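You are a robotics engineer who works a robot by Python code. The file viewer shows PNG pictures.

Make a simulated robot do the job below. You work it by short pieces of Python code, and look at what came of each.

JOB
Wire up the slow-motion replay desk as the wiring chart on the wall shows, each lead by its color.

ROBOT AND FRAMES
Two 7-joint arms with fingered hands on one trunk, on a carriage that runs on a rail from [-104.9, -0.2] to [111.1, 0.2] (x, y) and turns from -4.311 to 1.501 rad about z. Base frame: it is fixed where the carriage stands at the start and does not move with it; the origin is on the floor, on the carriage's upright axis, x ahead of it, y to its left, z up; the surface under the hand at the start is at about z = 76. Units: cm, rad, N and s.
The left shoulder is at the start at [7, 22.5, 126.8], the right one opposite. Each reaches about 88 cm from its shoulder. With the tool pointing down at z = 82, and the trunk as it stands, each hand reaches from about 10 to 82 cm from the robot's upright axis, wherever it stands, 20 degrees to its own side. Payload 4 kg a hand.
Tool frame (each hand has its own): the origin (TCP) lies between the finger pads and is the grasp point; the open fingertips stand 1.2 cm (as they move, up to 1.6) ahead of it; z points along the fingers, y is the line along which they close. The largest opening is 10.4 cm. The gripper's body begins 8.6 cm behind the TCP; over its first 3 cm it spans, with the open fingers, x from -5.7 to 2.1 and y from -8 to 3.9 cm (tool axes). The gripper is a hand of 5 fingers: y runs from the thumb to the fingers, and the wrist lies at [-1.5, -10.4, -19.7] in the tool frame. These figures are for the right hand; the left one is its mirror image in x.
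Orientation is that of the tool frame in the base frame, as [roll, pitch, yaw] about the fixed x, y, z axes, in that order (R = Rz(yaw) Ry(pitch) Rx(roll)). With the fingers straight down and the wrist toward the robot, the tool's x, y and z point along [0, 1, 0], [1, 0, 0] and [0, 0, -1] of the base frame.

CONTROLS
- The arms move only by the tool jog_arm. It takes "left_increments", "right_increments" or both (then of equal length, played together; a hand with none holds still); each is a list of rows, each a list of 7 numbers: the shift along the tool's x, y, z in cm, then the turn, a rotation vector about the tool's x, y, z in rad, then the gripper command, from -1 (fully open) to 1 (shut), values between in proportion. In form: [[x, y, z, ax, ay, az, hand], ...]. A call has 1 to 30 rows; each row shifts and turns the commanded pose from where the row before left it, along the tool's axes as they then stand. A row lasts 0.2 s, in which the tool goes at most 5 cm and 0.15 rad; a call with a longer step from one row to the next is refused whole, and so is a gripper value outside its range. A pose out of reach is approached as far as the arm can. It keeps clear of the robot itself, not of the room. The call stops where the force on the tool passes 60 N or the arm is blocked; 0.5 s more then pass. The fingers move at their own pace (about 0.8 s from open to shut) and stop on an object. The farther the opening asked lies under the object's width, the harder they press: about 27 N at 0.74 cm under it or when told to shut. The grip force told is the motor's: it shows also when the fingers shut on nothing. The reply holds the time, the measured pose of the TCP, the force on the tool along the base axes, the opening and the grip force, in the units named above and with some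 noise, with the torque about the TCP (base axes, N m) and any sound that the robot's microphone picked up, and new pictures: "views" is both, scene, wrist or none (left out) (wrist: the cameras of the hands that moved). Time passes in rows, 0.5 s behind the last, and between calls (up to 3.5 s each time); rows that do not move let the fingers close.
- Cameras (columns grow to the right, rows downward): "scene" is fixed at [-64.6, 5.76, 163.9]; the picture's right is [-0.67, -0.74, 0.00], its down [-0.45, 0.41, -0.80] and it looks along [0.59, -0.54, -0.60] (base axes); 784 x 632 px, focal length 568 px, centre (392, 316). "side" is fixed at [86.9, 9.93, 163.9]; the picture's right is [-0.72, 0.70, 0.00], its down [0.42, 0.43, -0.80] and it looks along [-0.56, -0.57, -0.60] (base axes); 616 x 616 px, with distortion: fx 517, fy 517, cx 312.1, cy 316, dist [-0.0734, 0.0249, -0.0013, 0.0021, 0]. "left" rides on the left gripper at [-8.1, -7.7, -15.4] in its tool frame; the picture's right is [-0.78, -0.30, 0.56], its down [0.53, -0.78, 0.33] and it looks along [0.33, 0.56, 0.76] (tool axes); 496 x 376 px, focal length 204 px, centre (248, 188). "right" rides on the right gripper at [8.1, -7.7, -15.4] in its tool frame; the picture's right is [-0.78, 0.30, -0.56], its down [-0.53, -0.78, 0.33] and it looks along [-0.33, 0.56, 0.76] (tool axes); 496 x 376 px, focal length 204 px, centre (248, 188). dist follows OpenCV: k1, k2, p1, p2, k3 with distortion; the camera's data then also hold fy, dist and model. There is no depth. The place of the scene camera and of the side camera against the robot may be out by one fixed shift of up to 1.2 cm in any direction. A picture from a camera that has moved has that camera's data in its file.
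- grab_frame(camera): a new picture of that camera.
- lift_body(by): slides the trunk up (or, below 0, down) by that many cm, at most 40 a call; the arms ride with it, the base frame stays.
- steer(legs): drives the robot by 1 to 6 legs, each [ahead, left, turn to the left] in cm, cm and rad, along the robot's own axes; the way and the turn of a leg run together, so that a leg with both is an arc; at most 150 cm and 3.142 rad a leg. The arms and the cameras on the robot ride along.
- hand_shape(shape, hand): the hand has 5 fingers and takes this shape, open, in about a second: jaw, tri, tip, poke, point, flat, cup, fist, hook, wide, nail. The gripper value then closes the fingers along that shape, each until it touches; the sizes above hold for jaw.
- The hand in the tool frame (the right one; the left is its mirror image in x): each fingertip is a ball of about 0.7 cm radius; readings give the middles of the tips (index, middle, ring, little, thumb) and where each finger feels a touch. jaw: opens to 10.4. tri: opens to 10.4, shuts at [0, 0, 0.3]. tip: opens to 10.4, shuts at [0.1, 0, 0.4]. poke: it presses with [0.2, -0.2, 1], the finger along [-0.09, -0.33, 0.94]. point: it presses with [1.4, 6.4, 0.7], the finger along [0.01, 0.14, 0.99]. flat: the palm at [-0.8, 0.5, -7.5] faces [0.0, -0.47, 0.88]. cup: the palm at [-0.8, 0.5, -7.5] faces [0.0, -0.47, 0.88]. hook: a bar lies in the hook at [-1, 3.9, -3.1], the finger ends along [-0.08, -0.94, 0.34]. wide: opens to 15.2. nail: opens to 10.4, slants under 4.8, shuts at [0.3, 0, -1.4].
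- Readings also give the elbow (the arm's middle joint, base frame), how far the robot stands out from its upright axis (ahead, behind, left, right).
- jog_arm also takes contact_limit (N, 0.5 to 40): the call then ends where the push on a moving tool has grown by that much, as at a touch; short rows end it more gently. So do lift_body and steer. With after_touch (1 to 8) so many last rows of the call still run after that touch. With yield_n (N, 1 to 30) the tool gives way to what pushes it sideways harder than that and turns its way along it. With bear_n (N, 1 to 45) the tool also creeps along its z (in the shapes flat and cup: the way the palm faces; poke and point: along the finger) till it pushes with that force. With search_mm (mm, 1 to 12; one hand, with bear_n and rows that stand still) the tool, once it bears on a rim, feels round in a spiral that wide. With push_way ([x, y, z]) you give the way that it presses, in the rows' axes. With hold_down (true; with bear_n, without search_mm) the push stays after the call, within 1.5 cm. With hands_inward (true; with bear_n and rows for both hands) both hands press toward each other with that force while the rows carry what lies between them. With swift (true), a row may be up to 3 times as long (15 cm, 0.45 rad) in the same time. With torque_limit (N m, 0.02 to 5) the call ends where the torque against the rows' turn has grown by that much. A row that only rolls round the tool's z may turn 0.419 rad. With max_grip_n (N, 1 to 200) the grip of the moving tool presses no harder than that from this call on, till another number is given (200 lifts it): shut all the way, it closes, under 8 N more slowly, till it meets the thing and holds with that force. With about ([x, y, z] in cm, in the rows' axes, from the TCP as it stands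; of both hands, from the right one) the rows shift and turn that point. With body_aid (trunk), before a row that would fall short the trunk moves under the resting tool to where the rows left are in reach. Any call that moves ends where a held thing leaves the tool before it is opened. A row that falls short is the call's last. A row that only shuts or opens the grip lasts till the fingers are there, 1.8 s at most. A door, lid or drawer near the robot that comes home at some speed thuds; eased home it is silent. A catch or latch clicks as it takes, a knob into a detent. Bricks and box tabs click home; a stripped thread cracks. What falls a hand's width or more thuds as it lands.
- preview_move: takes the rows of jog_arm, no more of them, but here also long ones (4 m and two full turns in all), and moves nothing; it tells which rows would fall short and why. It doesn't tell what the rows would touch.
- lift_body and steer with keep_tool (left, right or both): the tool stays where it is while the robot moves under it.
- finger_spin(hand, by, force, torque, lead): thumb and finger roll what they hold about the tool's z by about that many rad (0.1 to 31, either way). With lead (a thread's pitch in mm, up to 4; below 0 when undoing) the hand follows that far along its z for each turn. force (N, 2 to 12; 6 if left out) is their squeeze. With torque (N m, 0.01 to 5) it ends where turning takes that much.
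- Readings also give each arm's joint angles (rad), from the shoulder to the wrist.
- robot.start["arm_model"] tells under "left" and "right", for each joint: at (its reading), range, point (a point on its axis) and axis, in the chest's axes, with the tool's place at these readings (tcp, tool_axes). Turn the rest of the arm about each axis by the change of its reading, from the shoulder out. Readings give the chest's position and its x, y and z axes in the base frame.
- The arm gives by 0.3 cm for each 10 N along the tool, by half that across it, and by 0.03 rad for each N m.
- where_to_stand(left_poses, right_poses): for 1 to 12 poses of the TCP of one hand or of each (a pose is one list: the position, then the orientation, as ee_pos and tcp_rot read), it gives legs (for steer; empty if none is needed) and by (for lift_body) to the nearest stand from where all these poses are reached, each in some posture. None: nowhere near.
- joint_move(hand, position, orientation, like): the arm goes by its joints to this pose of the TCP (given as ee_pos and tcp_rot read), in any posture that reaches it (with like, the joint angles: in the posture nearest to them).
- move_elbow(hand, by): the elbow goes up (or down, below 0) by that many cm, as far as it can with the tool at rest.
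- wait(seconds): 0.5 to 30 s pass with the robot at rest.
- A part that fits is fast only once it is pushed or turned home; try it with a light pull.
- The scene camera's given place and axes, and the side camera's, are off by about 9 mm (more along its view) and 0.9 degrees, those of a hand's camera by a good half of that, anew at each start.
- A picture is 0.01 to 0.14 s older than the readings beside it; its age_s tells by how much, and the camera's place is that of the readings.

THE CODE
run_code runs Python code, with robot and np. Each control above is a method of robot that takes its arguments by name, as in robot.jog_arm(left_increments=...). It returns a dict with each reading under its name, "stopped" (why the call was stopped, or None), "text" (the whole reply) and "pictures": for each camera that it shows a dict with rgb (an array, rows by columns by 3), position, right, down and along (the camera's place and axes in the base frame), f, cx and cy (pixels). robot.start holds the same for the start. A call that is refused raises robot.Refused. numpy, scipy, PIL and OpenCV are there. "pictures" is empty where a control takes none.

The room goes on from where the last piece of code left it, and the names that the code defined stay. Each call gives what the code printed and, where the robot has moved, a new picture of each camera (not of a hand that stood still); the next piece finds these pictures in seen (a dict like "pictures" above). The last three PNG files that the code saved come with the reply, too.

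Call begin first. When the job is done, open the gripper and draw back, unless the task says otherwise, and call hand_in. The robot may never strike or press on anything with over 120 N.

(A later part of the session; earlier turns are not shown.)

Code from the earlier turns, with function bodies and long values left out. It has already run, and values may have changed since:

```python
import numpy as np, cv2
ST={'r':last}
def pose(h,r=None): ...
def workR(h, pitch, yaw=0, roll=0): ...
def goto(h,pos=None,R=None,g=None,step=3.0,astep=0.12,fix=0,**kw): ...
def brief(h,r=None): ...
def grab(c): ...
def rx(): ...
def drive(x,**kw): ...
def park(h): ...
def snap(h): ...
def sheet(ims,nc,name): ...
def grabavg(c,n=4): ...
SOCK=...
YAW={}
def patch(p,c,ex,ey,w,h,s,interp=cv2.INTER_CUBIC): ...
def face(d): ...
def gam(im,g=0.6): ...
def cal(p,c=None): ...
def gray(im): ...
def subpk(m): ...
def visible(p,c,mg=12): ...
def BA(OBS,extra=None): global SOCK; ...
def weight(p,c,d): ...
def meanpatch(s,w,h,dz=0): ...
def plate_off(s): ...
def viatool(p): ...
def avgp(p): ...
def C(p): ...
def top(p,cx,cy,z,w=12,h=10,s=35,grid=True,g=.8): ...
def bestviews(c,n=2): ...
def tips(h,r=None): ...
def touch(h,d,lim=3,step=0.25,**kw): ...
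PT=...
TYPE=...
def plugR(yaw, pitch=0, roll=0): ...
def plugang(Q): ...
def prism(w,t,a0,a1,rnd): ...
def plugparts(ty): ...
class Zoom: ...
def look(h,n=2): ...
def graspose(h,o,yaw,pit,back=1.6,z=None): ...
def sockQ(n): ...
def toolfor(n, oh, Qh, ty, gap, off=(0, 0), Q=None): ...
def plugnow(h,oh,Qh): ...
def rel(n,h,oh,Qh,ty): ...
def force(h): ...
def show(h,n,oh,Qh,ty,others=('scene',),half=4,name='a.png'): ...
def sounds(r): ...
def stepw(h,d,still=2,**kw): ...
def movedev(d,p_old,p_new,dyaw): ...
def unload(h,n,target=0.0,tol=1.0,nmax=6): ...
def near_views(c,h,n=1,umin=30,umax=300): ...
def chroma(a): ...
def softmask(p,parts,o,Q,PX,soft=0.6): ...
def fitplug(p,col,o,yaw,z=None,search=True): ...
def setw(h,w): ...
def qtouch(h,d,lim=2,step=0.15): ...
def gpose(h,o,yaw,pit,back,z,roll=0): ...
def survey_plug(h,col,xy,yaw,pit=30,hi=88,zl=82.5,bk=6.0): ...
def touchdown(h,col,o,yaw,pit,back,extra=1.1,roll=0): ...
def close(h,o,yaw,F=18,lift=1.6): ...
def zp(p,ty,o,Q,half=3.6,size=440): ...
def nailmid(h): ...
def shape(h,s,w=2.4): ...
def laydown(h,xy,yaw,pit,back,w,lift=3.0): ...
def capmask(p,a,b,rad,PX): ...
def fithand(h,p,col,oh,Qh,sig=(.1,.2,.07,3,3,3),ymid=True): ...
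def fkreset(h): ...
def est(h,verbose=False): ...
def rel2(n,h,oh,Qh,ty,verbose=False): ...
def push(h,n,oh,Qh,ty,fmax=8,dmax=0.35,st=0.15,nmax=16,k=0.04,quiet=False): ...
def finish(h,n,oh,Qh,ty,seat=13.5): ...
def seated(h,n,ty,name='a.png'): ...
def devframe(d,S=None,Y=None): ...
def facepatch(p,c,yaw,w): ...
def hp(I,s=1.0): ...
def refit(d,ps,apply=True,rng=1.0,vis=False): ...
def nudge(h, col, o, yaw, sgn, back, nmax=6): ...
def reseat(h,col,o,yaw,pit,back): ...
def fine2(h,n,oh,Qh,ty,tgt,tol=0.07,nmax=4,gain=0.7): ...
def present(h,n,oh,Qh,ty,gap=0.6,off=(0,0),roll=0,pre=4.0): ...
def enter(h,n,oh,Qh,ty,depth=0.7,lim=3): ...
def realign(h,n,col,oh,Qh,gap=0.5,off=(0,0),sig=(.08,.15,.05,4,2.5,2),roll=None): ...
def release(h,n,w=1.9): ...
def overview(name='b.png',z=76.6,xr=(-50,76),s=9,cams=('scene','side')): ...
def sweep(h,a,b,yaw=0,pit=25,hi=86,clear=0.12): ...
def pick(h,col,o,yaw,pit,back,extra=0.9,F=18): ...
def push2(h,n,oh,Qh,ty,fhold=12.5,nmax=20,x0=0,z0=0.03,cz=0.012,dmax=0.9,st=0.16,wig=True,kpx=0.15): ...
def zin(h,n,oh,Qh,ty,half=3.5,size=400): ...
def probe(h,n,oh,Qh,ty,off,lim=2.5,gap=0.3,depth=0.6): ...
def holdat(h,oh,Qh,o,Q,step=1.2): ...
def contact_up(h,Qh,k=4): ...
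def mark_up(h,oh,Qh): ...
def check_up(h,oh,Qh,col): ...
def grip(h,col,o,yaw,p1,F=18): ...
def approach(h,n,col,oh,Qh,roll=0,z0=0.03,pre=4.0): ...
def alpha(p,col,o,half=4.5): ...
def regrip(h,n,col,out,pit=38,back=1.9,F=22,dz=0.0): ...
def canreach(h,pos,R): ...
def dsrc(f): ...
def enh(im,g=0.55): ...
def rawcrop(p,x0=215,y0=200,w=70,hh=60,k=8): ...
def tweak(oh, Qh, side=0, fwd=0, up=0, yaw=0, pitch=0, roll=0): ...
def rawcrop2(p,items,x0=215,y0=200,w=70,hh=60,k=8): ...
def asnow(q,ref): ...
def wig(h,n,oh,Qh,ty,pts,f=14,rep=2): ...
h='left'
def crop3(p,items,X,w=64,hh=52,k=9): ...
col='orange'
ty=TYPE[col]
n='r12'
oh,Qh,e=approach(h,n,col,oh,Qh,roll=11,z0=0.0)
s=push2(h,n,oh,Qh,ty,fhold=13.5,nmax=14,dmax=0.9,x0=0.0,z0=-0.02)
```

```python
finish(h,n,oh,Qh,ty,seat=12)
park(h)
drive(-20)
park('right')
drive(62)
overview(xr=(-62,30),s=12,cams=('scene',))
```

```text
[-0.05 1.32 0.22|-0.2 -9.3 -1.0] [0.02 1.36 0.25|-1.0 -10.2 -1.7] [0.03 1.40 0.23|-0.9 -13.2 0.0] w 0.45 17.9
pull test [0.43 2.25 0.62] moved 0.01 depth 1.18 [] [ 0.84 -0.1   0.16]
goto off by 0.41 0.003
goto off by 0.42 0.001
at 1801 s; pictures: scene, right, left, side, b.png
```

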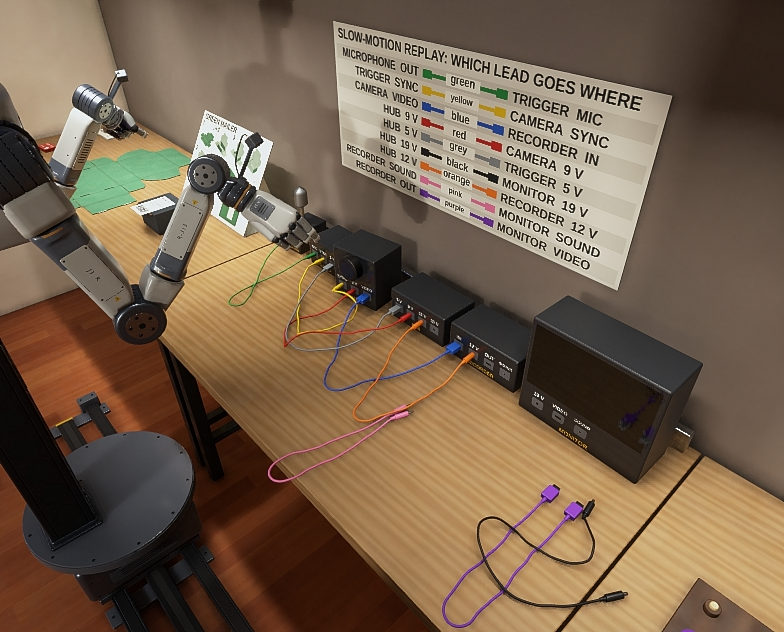

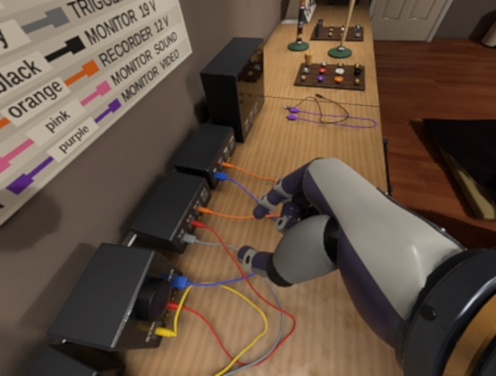

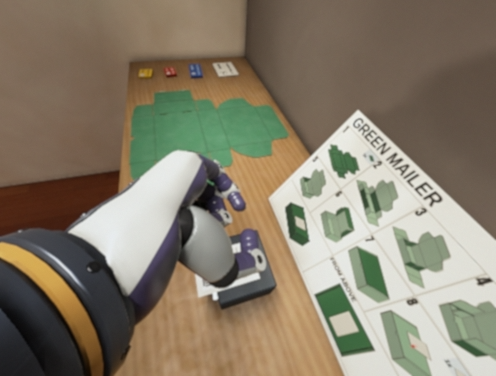

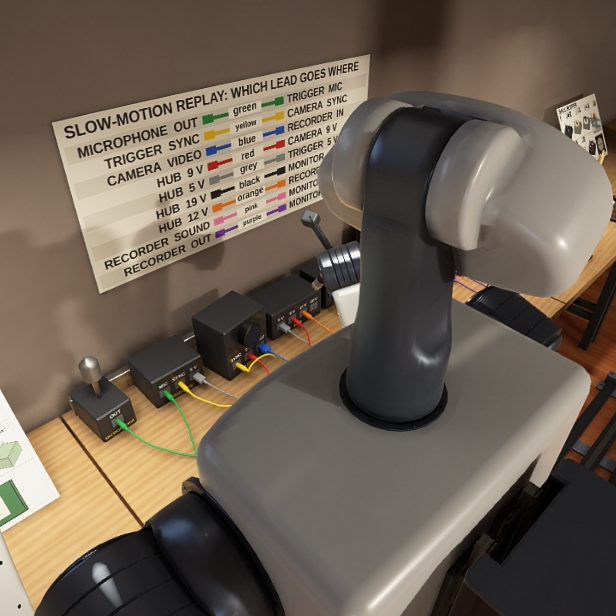

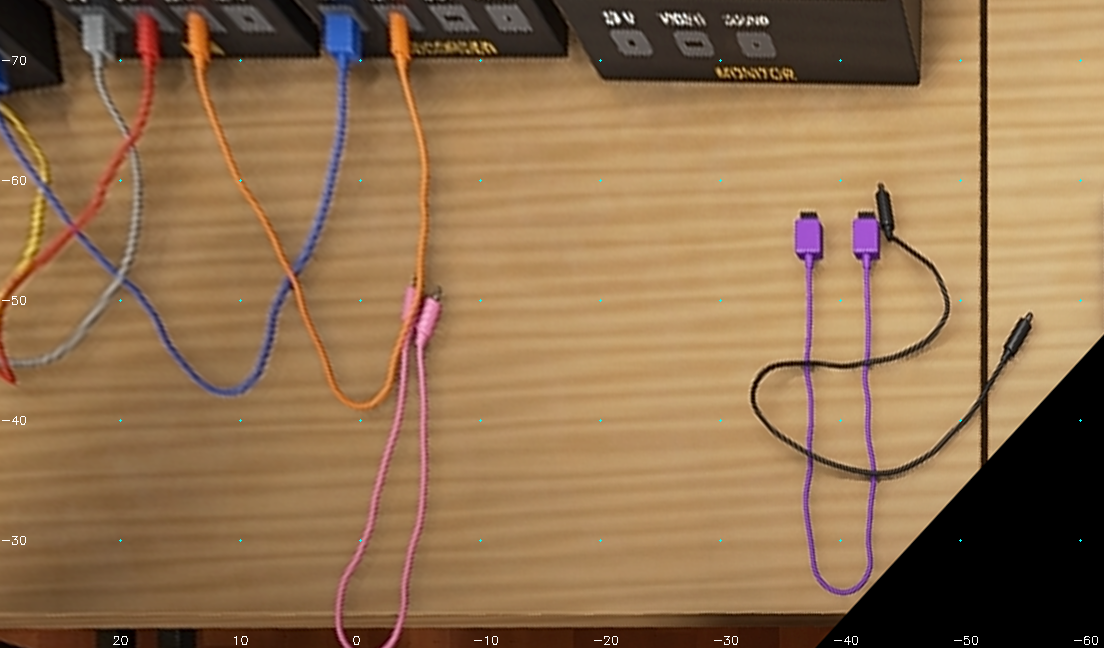

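```python
h='right';col='pink';ty=TYPE[col]
drive(10)
goto(h,np.array([-14,-46,96.]),workR(h,28,40))
shape(h,'nail',1.9)
goto(h,np.array([-4,-38,88.]),workR(h,25,75))
print(dsrc(sweep))
sweep(h,(-3.5,-36),(-16,-41),yaw=75)
goto(h,np.array([-16,-44,92.]),workR(h,30,10))
p=look(h,4);pc=cal(grabavg('scene'))
sheet([top(pc,-12,-46,76.5,w=36,h=36,s=16)],1,'a.png')
```

```text
goto off by 0.44 0.006
goto off by 0.44 0.01
setw + NULL h 0.3 () workR + NULL h, pit yaw () =>('R', 'R'); nailmid + NULL h () @ =>m; pose + NULL h () =>('p0', 'R0'); p0 2 [] hi bool(<) if goto + NULL h, p0 0 [] p0 1 [] hi R0 () goto + NULL h np r_ a, hi [] m - R () goto + NULL h np r_ a 78.3 [] m - R 1.5 ('step',) () qtouch + NULL h (0, 0, -2) () =>r; tips + NULL h () 0 4 2 [] =>z; stepw + NULL h 0 0 clear 0 () qtouch + NULL h np r_ np array + NULL|self b () np array + NULL|self a () - 0 [] 6 0.5 ('lim', 'step') () =>r; print + NULL 'sweep z' z, r 'stopped' [] () np array + NULL|self a float () b - =>d; stepw + NULL h np r_ d np linalg norm + NULL|self d () / 0.4 * 0.3 [] 0 () goto + NULL h pose + NULL h () 0 [] (0, 0, 5) + None 1.5 ('step',) () ret
sweep z [76.75 76.93] None
at 1830 s; pictures: scene, right, left, side, a.png
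```

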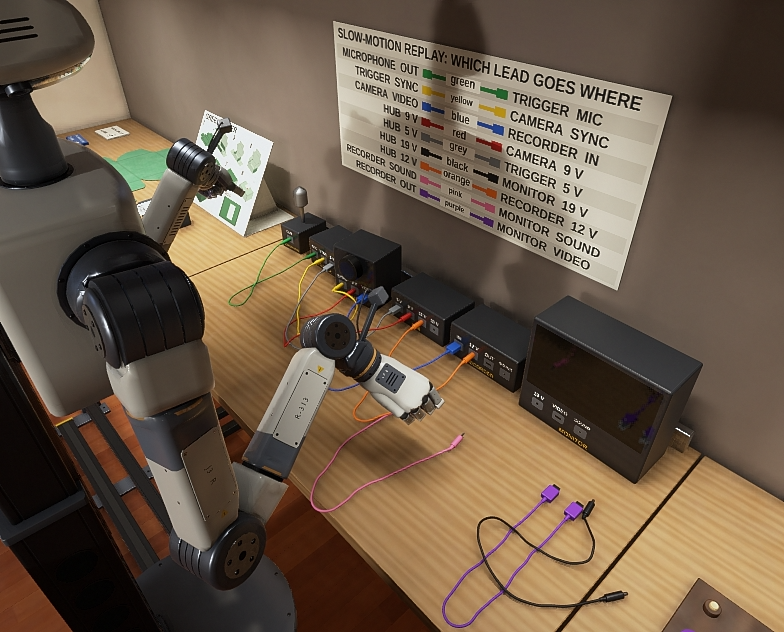

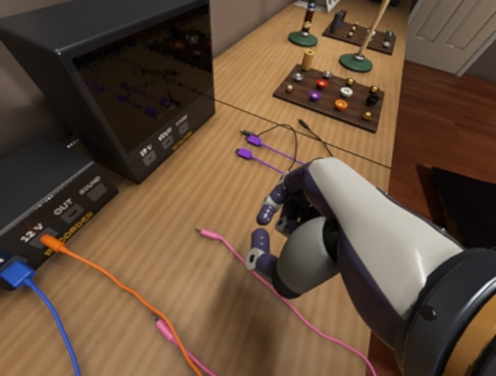

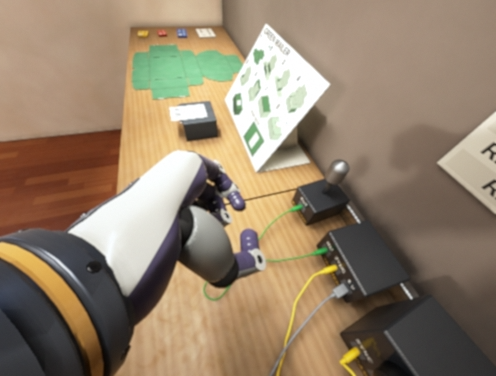

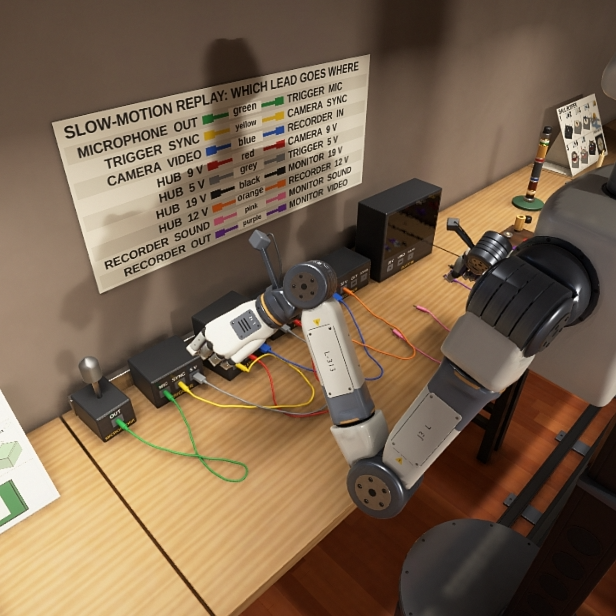

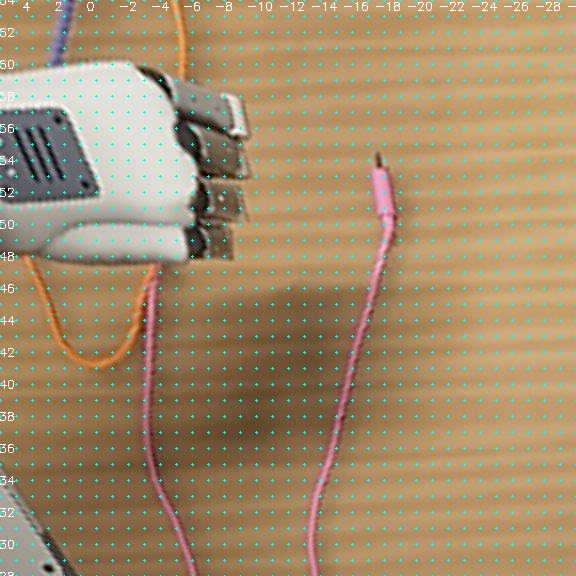

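```python
n='msnd'
setw(h,1.9)
drive(14)
p,o,yaw,s=survey_plug(h,col,(-17.5,-53.6),10,pit=32,zl=82.5,bk=5.5)
sheet([zp(p,ty,o,plugR(yaw),size=400)],1,'a.png')
if s>0.75:
    res=pick(h,col,o,yaw,32,1.95)
    print(res);brief(h)
```

```text
fit [-17.85 -53.08  76.45] 8.9 0.98
touch True None tips rel [[-1.85, -1.94, 0.25], [1.53, -2.08, 0.45]] z [76.7 76.9] q [-0.023, 0.22, -0.241, 1.632, -0.545, -1.164, 1.988]
shut w 0.84 3.2 [[0.28, 0.44, -1.22], None, [-3.43, 2.36, -2.87], None, [0.15, -0.77, -1.31]]
held w 0.46 7.9 [[0.31, 0.32, -1.06], None, None, None, [0.28, -0.61, -1.17]] [0.42, 0.74, -1.3] [0.3, -1.18, -1.46]
inhand d(side,fwd,up,yaw,pitch,roll) [ 0.   -0.01  0.01  3.25 -1.11 -0.51] tip shift [ 0.17 -0.01 -0.05]
up0 0.88 1.02
(array([ 1.88, -0.27,  0.01]), array([[-0.05,  0.84,  0.55],
       [-1.  , -0.06, -0.01],
       [-0.03,  0.55, -0.84]]))
ee_pos: [-18.12, -51.58, 76.88] | tcp_rot: [3.139, -0.557, -1.419] | wrist_force: [-0.2, -0.6, 0.7] | mean force: [0.02, -0.05, -0.33] | moment: [-0.02, 0.0, 0.01] | gripper_width: 0.46 | grip_force: 8.9 | touch: [[0.35, 0.37, -1.09], -, -, -, [0.3, -0.58, -1.13]] | joint angles: [-0.024, 0.22, -0.232, 1.677, -0.532, -1.197, 1.958]
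at 1851 s; pictures: scene, right, left, side, a.png, c.png
```

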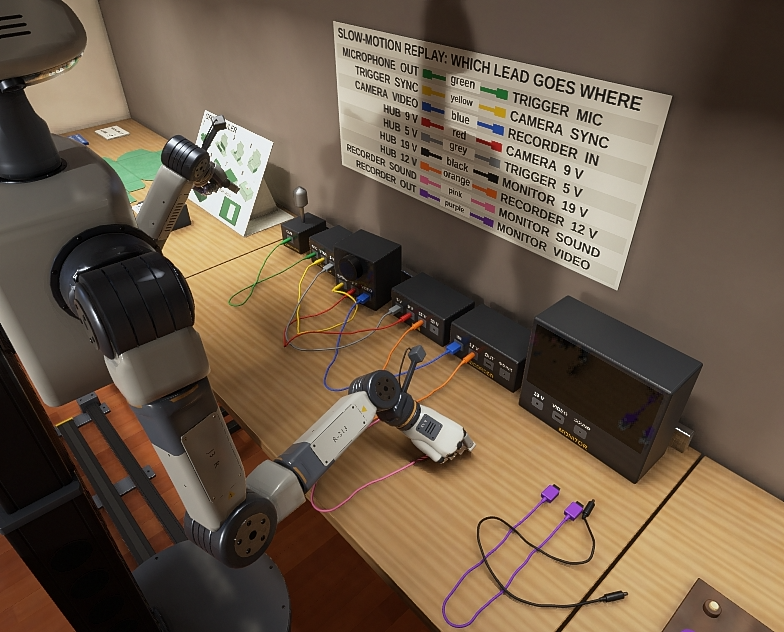

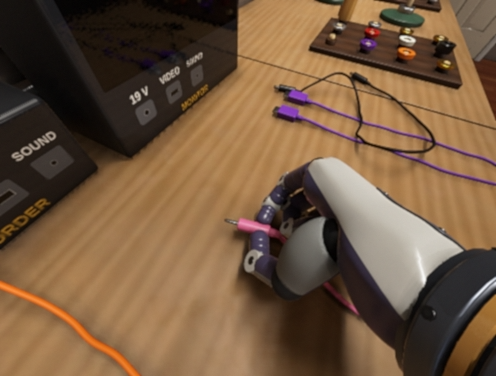

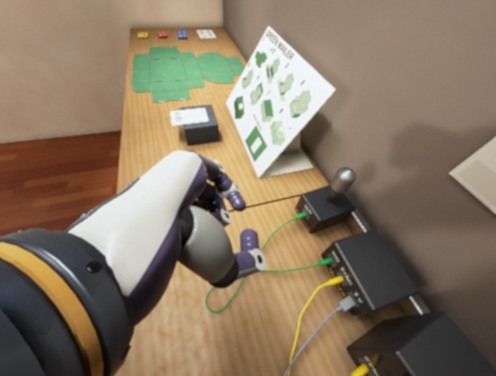

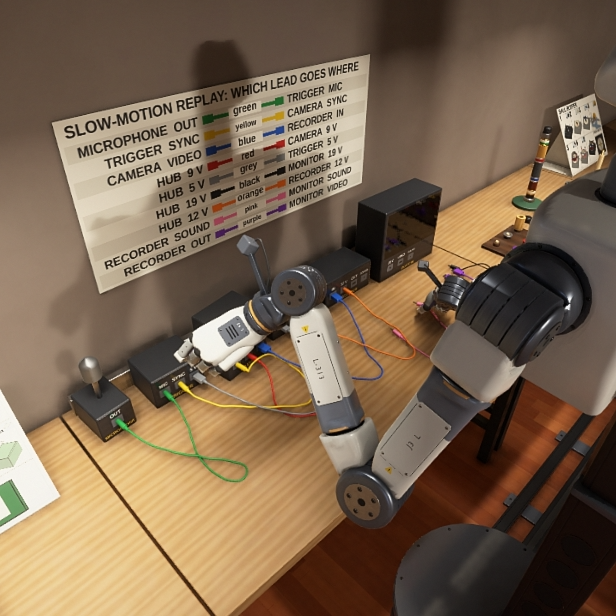

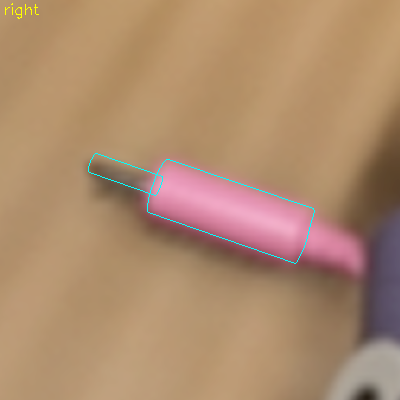

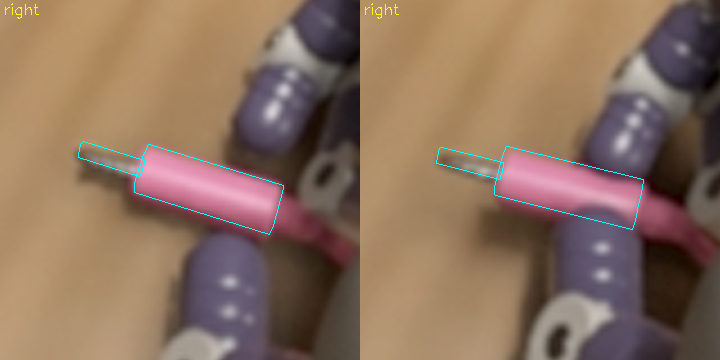

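```python
oh,Qh=res
P,R=pose(h)
goto(h,np.array([-18.5,-53,82.]),workR(h,32,0),step=0.8,astep=0.06)
r=drive(-2,contact_limit=4);print(r['stopped'],rx())
goto(h,np.array([-34.2,-58,82.]),workR(h,32,0),step=1.0,astep=0.06)
p=look(h,4)
oh,Qh=fithand(h,p,col,oh,Qh,sig=(0.15,0.3,0.07,5,3,3))
oo,Q=plugnow(h,oh,Qh)
refit('mon',[p,cal(grabavg('scene'))],False)
t,R=toolfor(n,oh,Qh,ty,-PT[ty]['pl']-0.5,(0,0),plugR(YAW['mon'],0,0))
print(t+R@np.array([8.6,-8.5,-16.5]),t+R@np.array([8.1,-7.7,-15.4]),SOCK[n],PT[ty])
sheet([zp(p,ty,oo,Q,size=450),Zoom(p,SOCK[n],5,450).sock('msnd').sock('mvid').im],2,'a.png')
```

```text
None -2.46
inhand d(side,fwd,up,yaw,pitch,roll) [-0.01  0.1   0.01  0.22  0.23 -0.5 ] tip shift [0.   0.1  0.02]
refit mon dx,dy [-0.01 -0.09] dyaw -0.11 ncc [0.94, 0.84]
[-26.01 -66.19  97.32] [-26.8  -66.3   96.12] [-34.22 -68.42  79.7 ] {'w': 1.0, 't': 1.0, 'L': 2.8, 'pw': 0.35, 'pt': 0.35, 'pl': 1.3, 'rnd': True}
at 1858 s; pictures: scene, right, left, side, a.png
```

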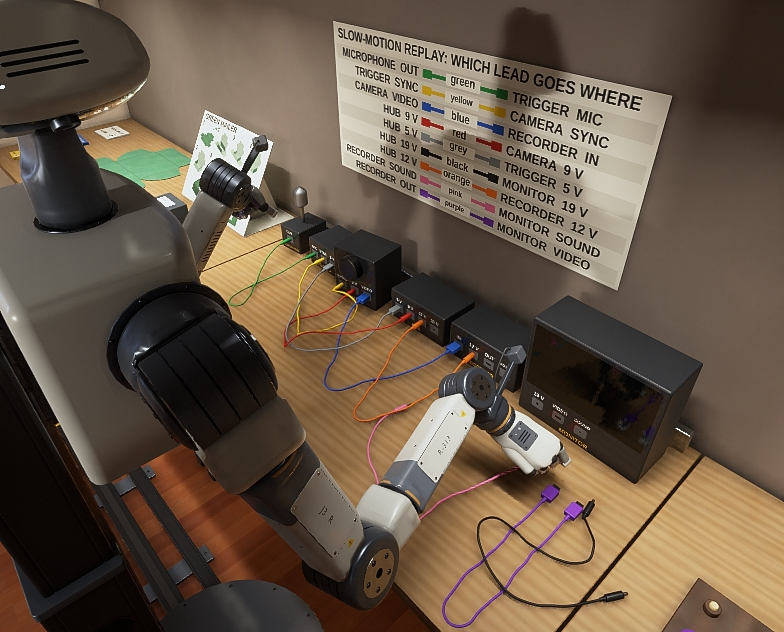

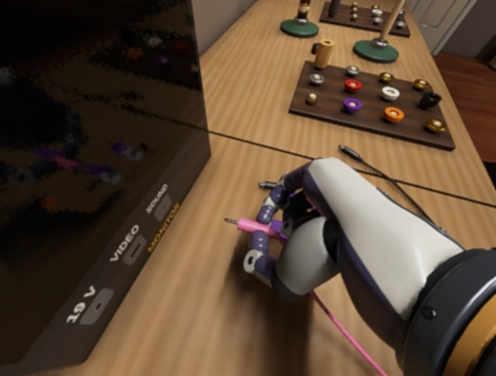

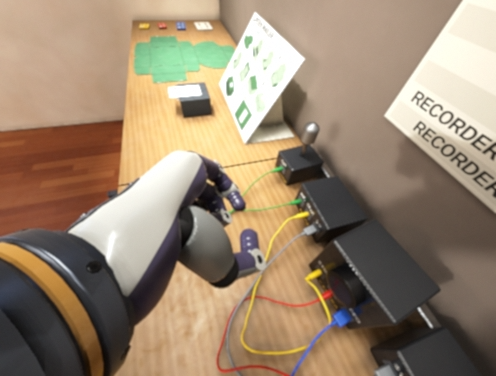

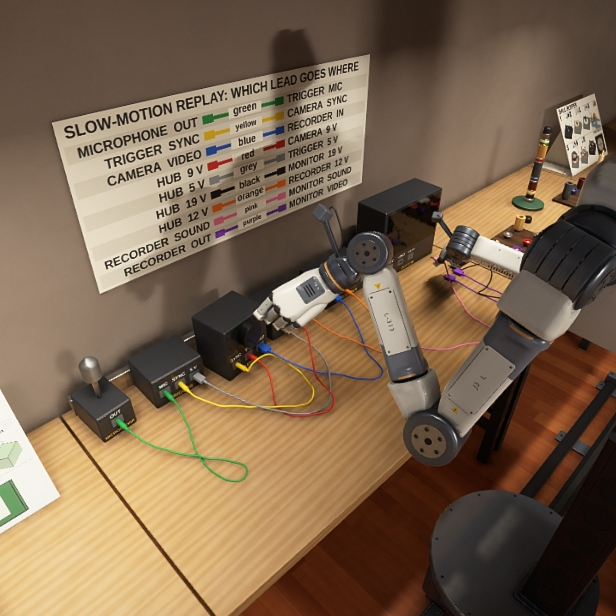

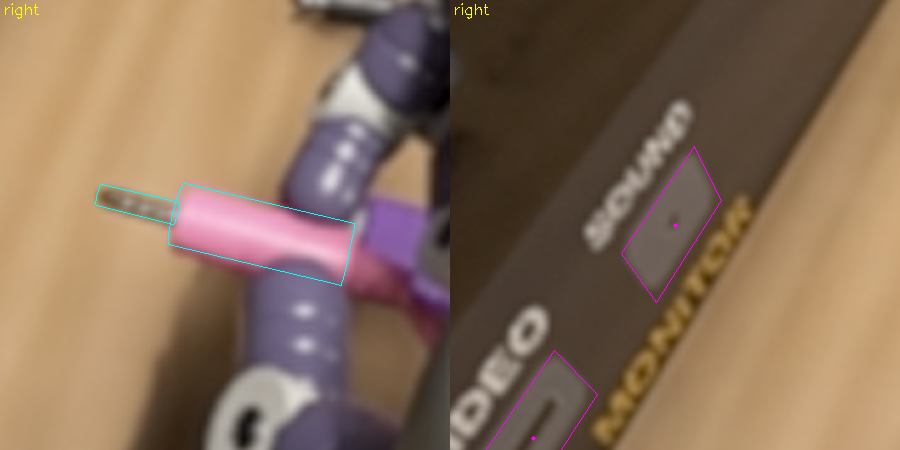

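```python
oh,Qh,e=approach(h,n,col,oh,Qh,roll=0,z0=0.07)
print(e);brief(h)
```

```text
presented [ 0.02 -0.76  0.02] [-1.11  0.29  0.3 ] q [0.461, 0.192, -0.438, 1.162, -0.461, -1.337, 2.257] [[0.3, 0.26, -0.97], None, None, None, [0.28, -0.61, -1.14]]
height in pinch: touch 0.03 model 0.01
inhand d(side,fwd,up,yaw,pitch,roll) [ 0.   -0.12  0.    1.44  0.11 -0.16] tip shift [ 0.08 -0.12  0.01]
realigned [-0.03 -0.67  0.03] [-0.98  0.01  0.18]
inhand d(side,fwd,up,yaw,pitch,roll) [-0.01  0.11  0.   -0.61  0.05 -0.13] tip shift [-0.04  0.11  0.01]
again [-0.03 -0.55  0.1 ]
enter [-0.03 -0.54  0.1 ] -> [-0.06  0.11  0.19] F [-0.32 -0.74 -0.8 ] True []
[-0.06  0.11  0.19]
ee_pos: [-34.47, -65.58, 78.79] | tcp_rot: [-3.117, -0.571, -1.69] | wrist_force: [-0.1, -0.2, 0.3] | mean force: [-0.17, -0.01, -0.16] | moment: [0.03, -0.03, -0.01] | gripper_width: 0.4 | grip_force: 8.1 | touch: [[0.42, 0.32, -1.05], -, -, -, [0.36, -0.68, -1.13]] | joint angles: [0.499, 0.171, -0.429, 1.107, -0.464, -1.34, 2.26]
at 1872 s; pictures: scene, right, side, a.png
```

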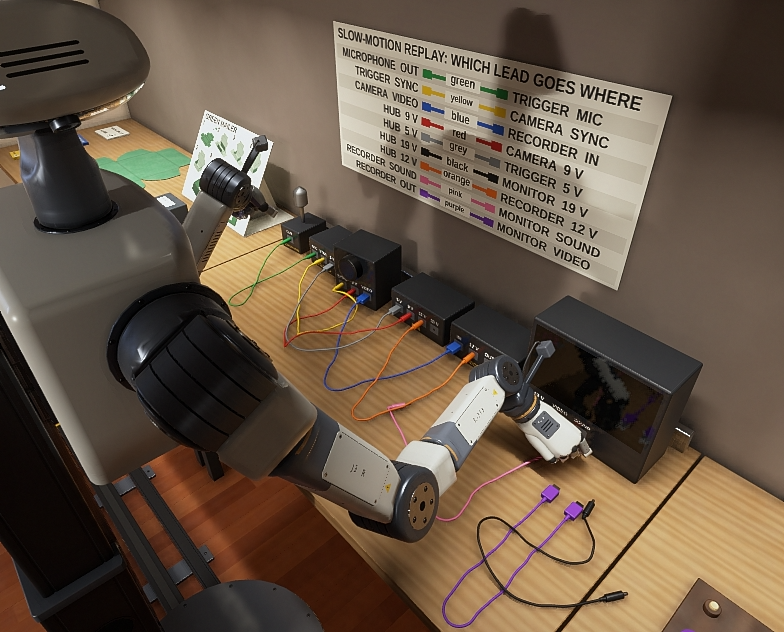

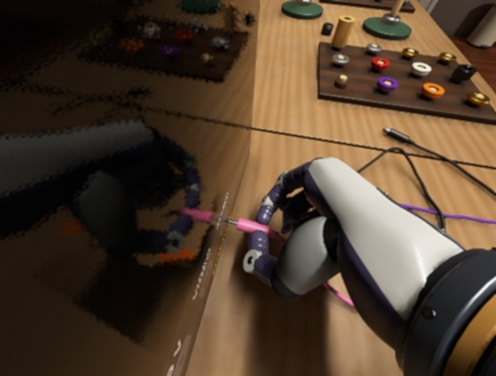

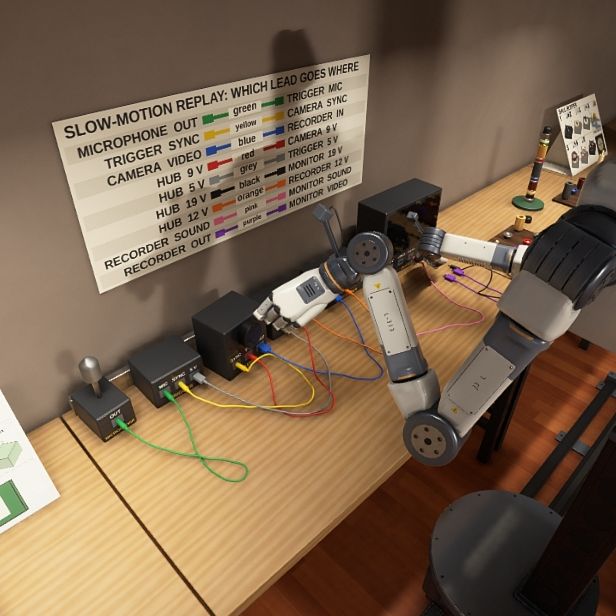

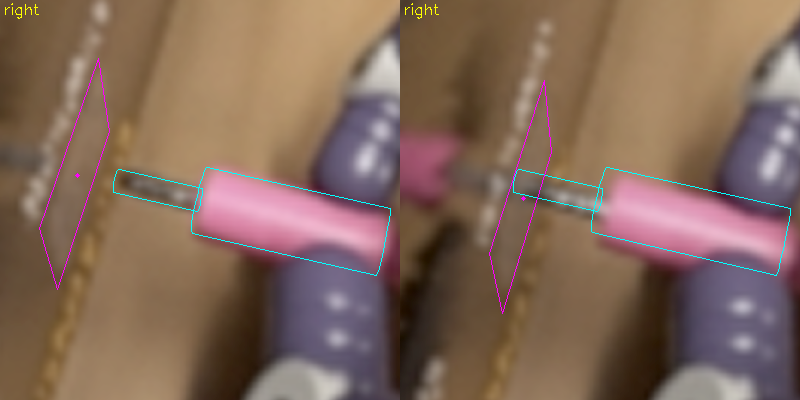

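```python
s=push2(h,n,oh,Qh,ty,fhold=5,nmax=6,wig=False,z0=0.1,x0=-0.03,kpx=0.3)
print(s);brief(h)
sheet([zin(h,n,oh,Qh,ty,3,450)],1,'a.png')
```

```text
[-0.05 0.32 0.20|0.1 -1.6 -0.8] [0.01 0.48 0.14|-0.1 -1.7 -0.0] [-0.04 0.47 0.03|1.1 -2.8 0.6] [-0.07 0.55 0.08|1.8 -4.4 0.3] w 0.32 18.4
[]
ee_pos: [-34.36, -65.89, 78.76] | tcp_rot: [-3.121, -0.568, -1.686] | wrist_force: [1.4, 3.9, 0.9] | mean force: [1.9, 4.33, 0.28] | moment: [-0.04, 0.04, 0.07] | gripper_width: 0.32 | grip_force: 18.4 | touch: [[-0.03, 0.34, -0.84], -, -, -, [0.21, -0.79, -0.68]] | joint angles: [0.517, 0.164, -0.429, 1.072, -0.468, -1.326, 2.264]
at 1878 s; pictures: scene, right, side, a.png
```

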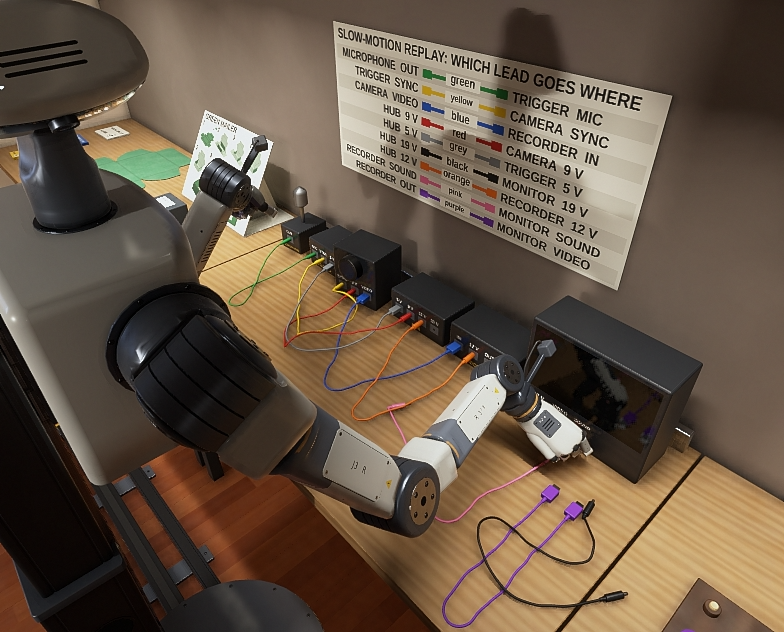

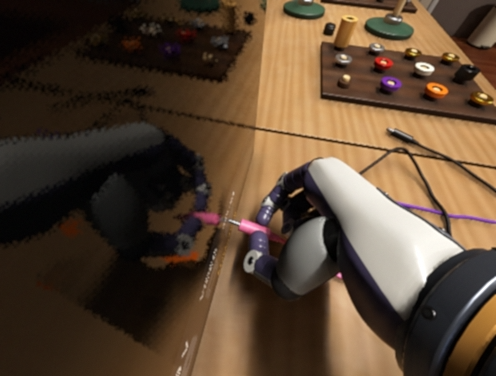

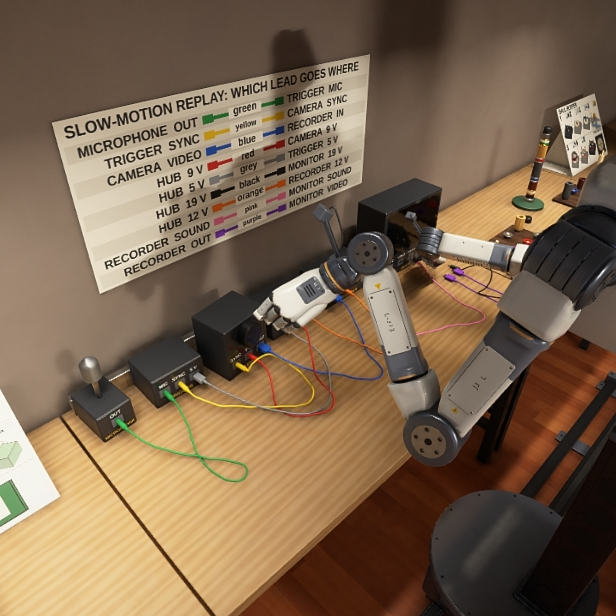

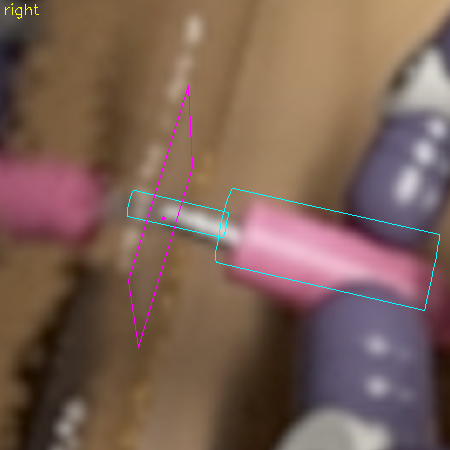

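```python
Qs=sockQ(n)
for d in [(0,-0.08,0.15),(0,0,0.2),(0,0,0.2)]:
    stepw(h,Qs@np.array(d),3)
    print(rel2(n,h,oh,Qh,ty),Qs.T@force(h),ST['r'][h+'_touch'],ST['r'][h+'_gripper_width'])
sheet([zin(h,n,oh,Qh,ty,3,450)],1,'a.png')
```

```text
[-0.03  0.56  0.14] [ 1.49 -2.25 -0.47] [[0.06, 0.32, -0.8], None, None, None, [0.22, -0.78, -0.71]] 0.31
[-0.02  0.49  0.34] [ 2.03 -3.46 -0.7 ] [[-0.06, 0.4, -0.8], None, None, None, [0.24, -0.78, -0.73]] 0.27
[-0.01  0.52  0.59] [ 1.9  -2.56 -0.68] [[0.08, 0.31, -0.79], None, None, None, [0.22, -0.66, -0.78]] 0.25
at 1881 s; pictures: scene, right, side, a.png
```

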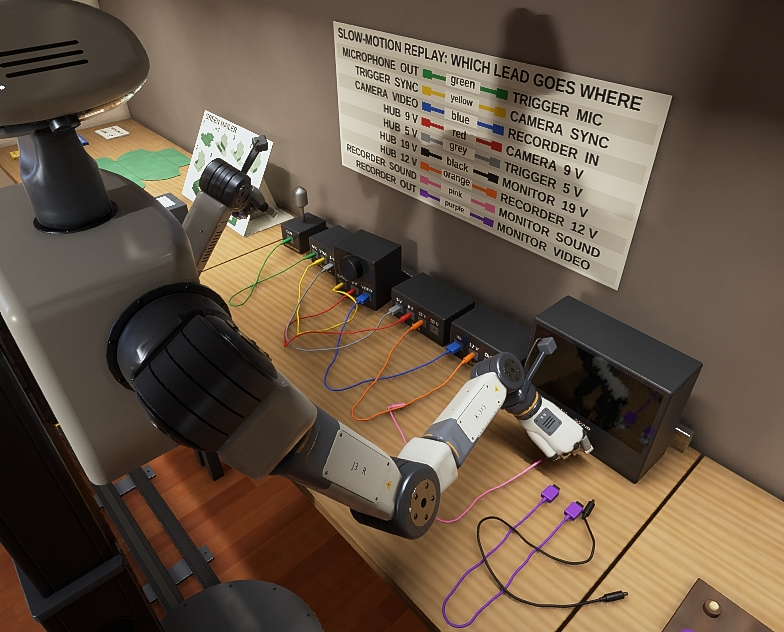

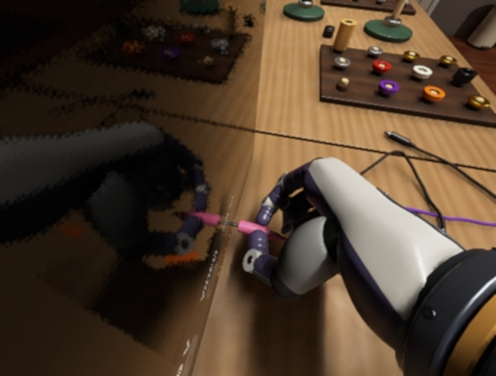

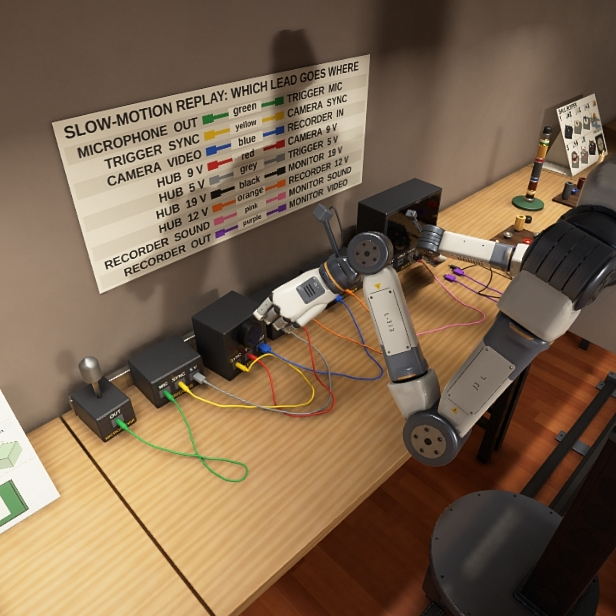

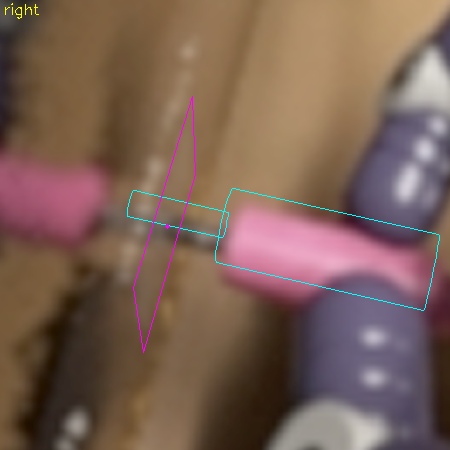

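```python
oh,Qh=tweak(oh,Qh,up=-0.55,fwd=-0.12)
s=push2(h,n,oh,Qh,ty,fhold=8,nmax=8,wig=False,z0=0.03,x0=0.08,kpx=0.3)
print(s);brief(h)
sheet([zin(h,n,oh,Qh,ty,3,450)],1,'a.png')
```

```text
[0.03 0.38 0.05|1.2 -4.0 -0.5] [0.12 0.52 -0.04|0.9 -3.6 -0.2] [0.06 0.66 0.09|-0.2 -5.1 -0.3] [0.04 0.66 0.06|-0.0 -7.2 -0.6] w 0.26 18.2
[]
ee_pos: [-34.2, -66.17, 79.29] | tcp_rot: [-3.119, -0.568, -1.69] | wrist_force: [-0.3, 6.7, 0.0] | mean force: [0.11, 7.22, -0.57] | moment: [-0.03, 0.03, 0.01] | gripper_width: 0.26 | grip_force: 18.2 | touch: [[0.02, 0.38, -0.79], -, -, -, [0.19, -0.69, -0.82]] | joint angles: [0.525, 0.161, -0.426, 1.073, -0.466, -1.337, 2.253]
at 1885 s; pictures: scene, right, side, a.png
```

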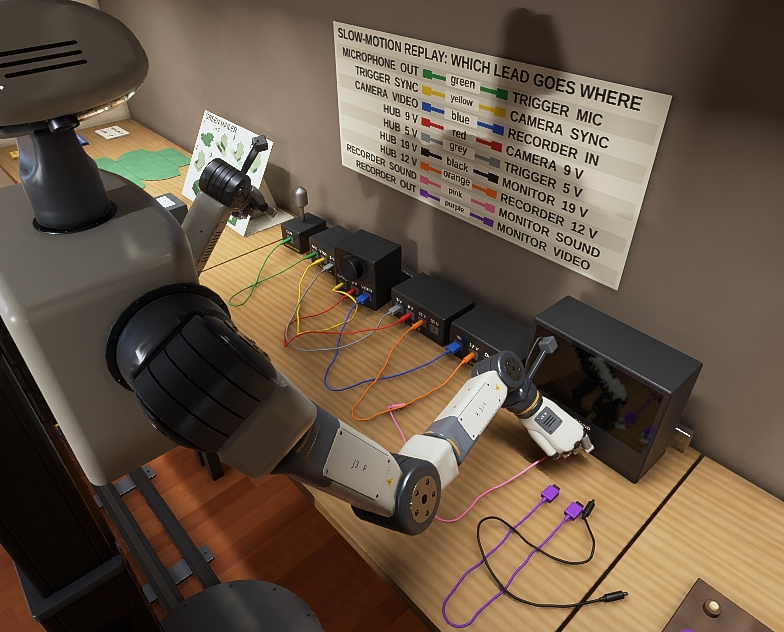

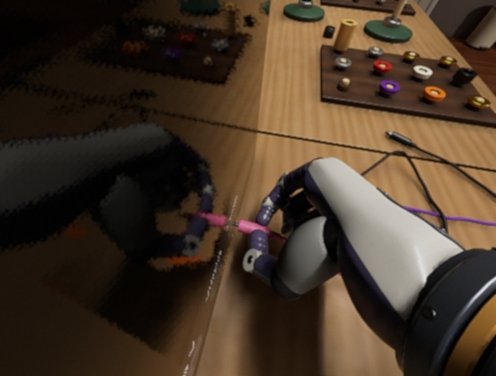

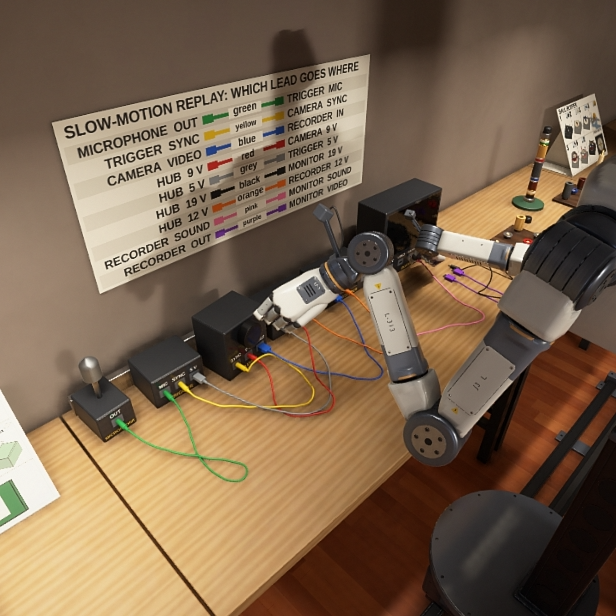

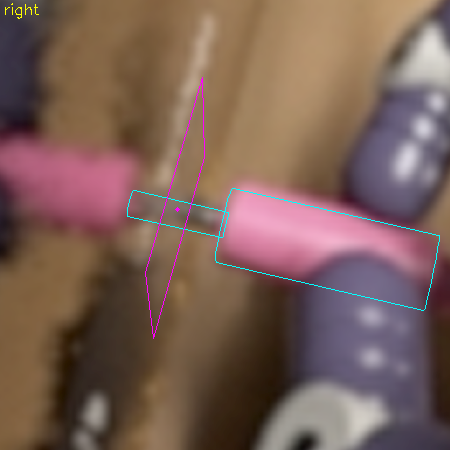

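```python
s=push2(h,n,oh,Qh,ty,fhold=13,nmax=10,dmax=0.6,x0=0.08,z0=0.0)
print(s);brief(h)
sheet([zin(h,n,oh,Qh,ty,3,450)],1,'a.png')
```

```text
[0.08 0.86 0.16|0.2 -10.1 -0.7] [0.03 1.00 0.15|-0.1 -9.8 -0.9] [-0.10 1.23 0.12|0.6 -9.9 -0.7] [0.01 1.45 0.09|-0.7 -9.1 -0.2] [0.01 1.61 0.01|-0.8 -8.8 0.5]['heard: snap'] w 0.32 17.9
['heard: snap']
ee_pos: [-34.26, -67.17, 79.23] | tcp_rot: [-3.12, -0.569, -1.692] | wrist_force: [-0.4, 7.4, 0.2] | mean force: [-0.64, 8.78, 0.46] | moment: [-0.08, -0.03, 0.09] | gripper_width: 0.32 | grip_force: 17.9 | touch: [[0.04, 0.34, -0.81], -, -, -, [0.07, -0.66, -0.86]] | joint angles: [0.557, 0.147, -0.424, 1.016, -0.471, -1.314, 2.26] | heard: snap
at 1890 s; pictures: scene, right, side, a.png
```

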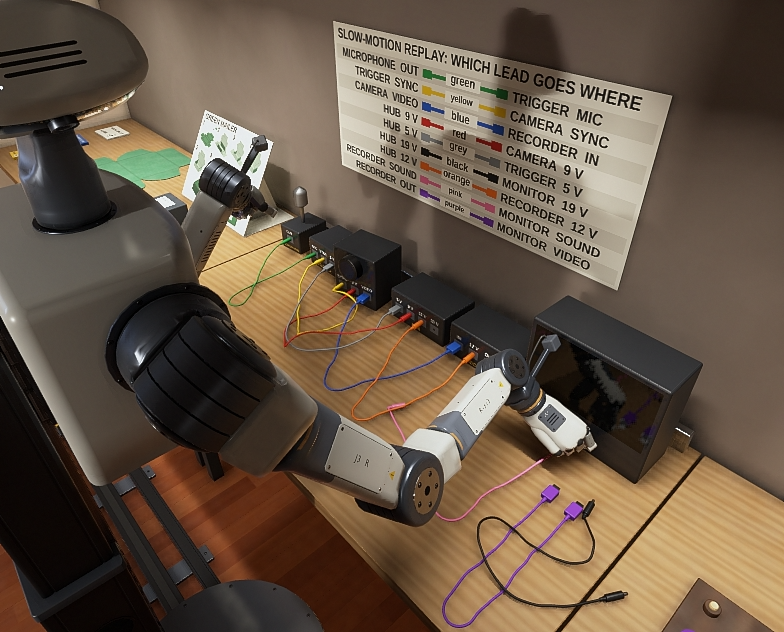

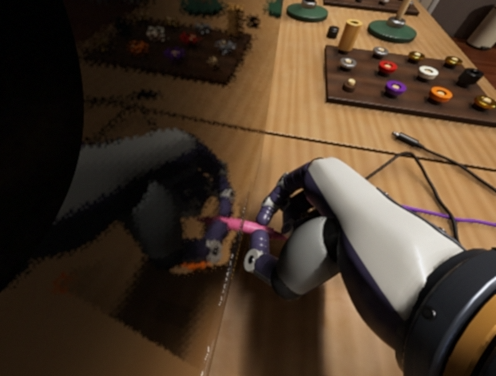

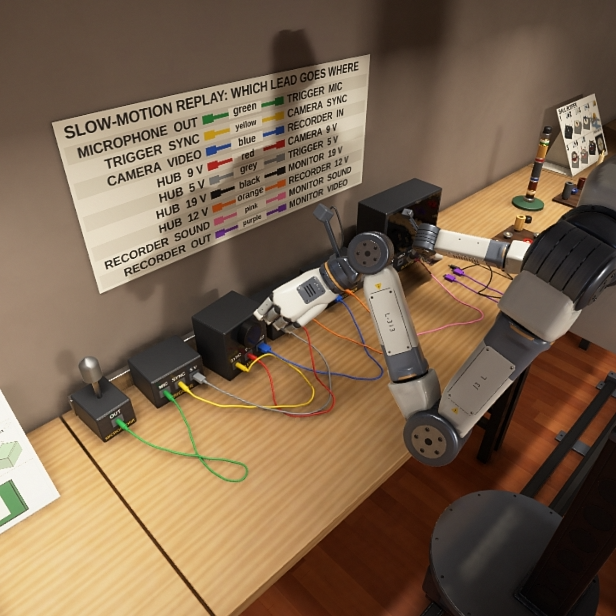

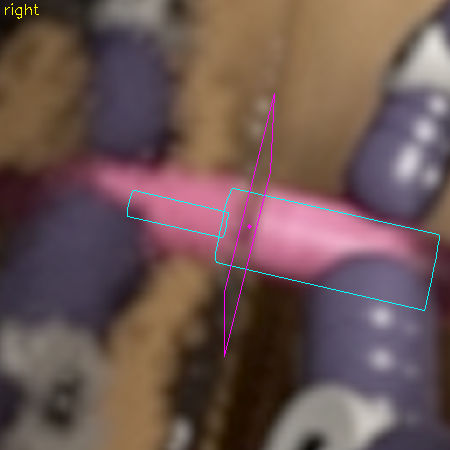

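```python
finish(h,n,oh,Qh,ty,seat=8)
P,R=pose(h)
goto(h,np.array([-30,-52,94.]),workR(h,30,0))
drive(38)
goto(h,np.array([3,-48,92.]),workR(h,30,0))
p=look(h,4);pc=cal(grabavg('scene'))
sheet([top(pc,-16,-48,76.5,w=50,h=44,s=14),top(p,-8,-48,76.5,w=24,h=24,s=25)],2,'a.png')
```

```text
[-0.02 1.67 -0.02|-0.5 -10.3 0.3] w 0.36 17.4
pull test [ 1.54 -0.18  4.95] moved -0.23 depth 1.42 [] [ 1.24 -0.79  1.08]
at 1912 s; pictures: scene, right, left, side, a.png
```

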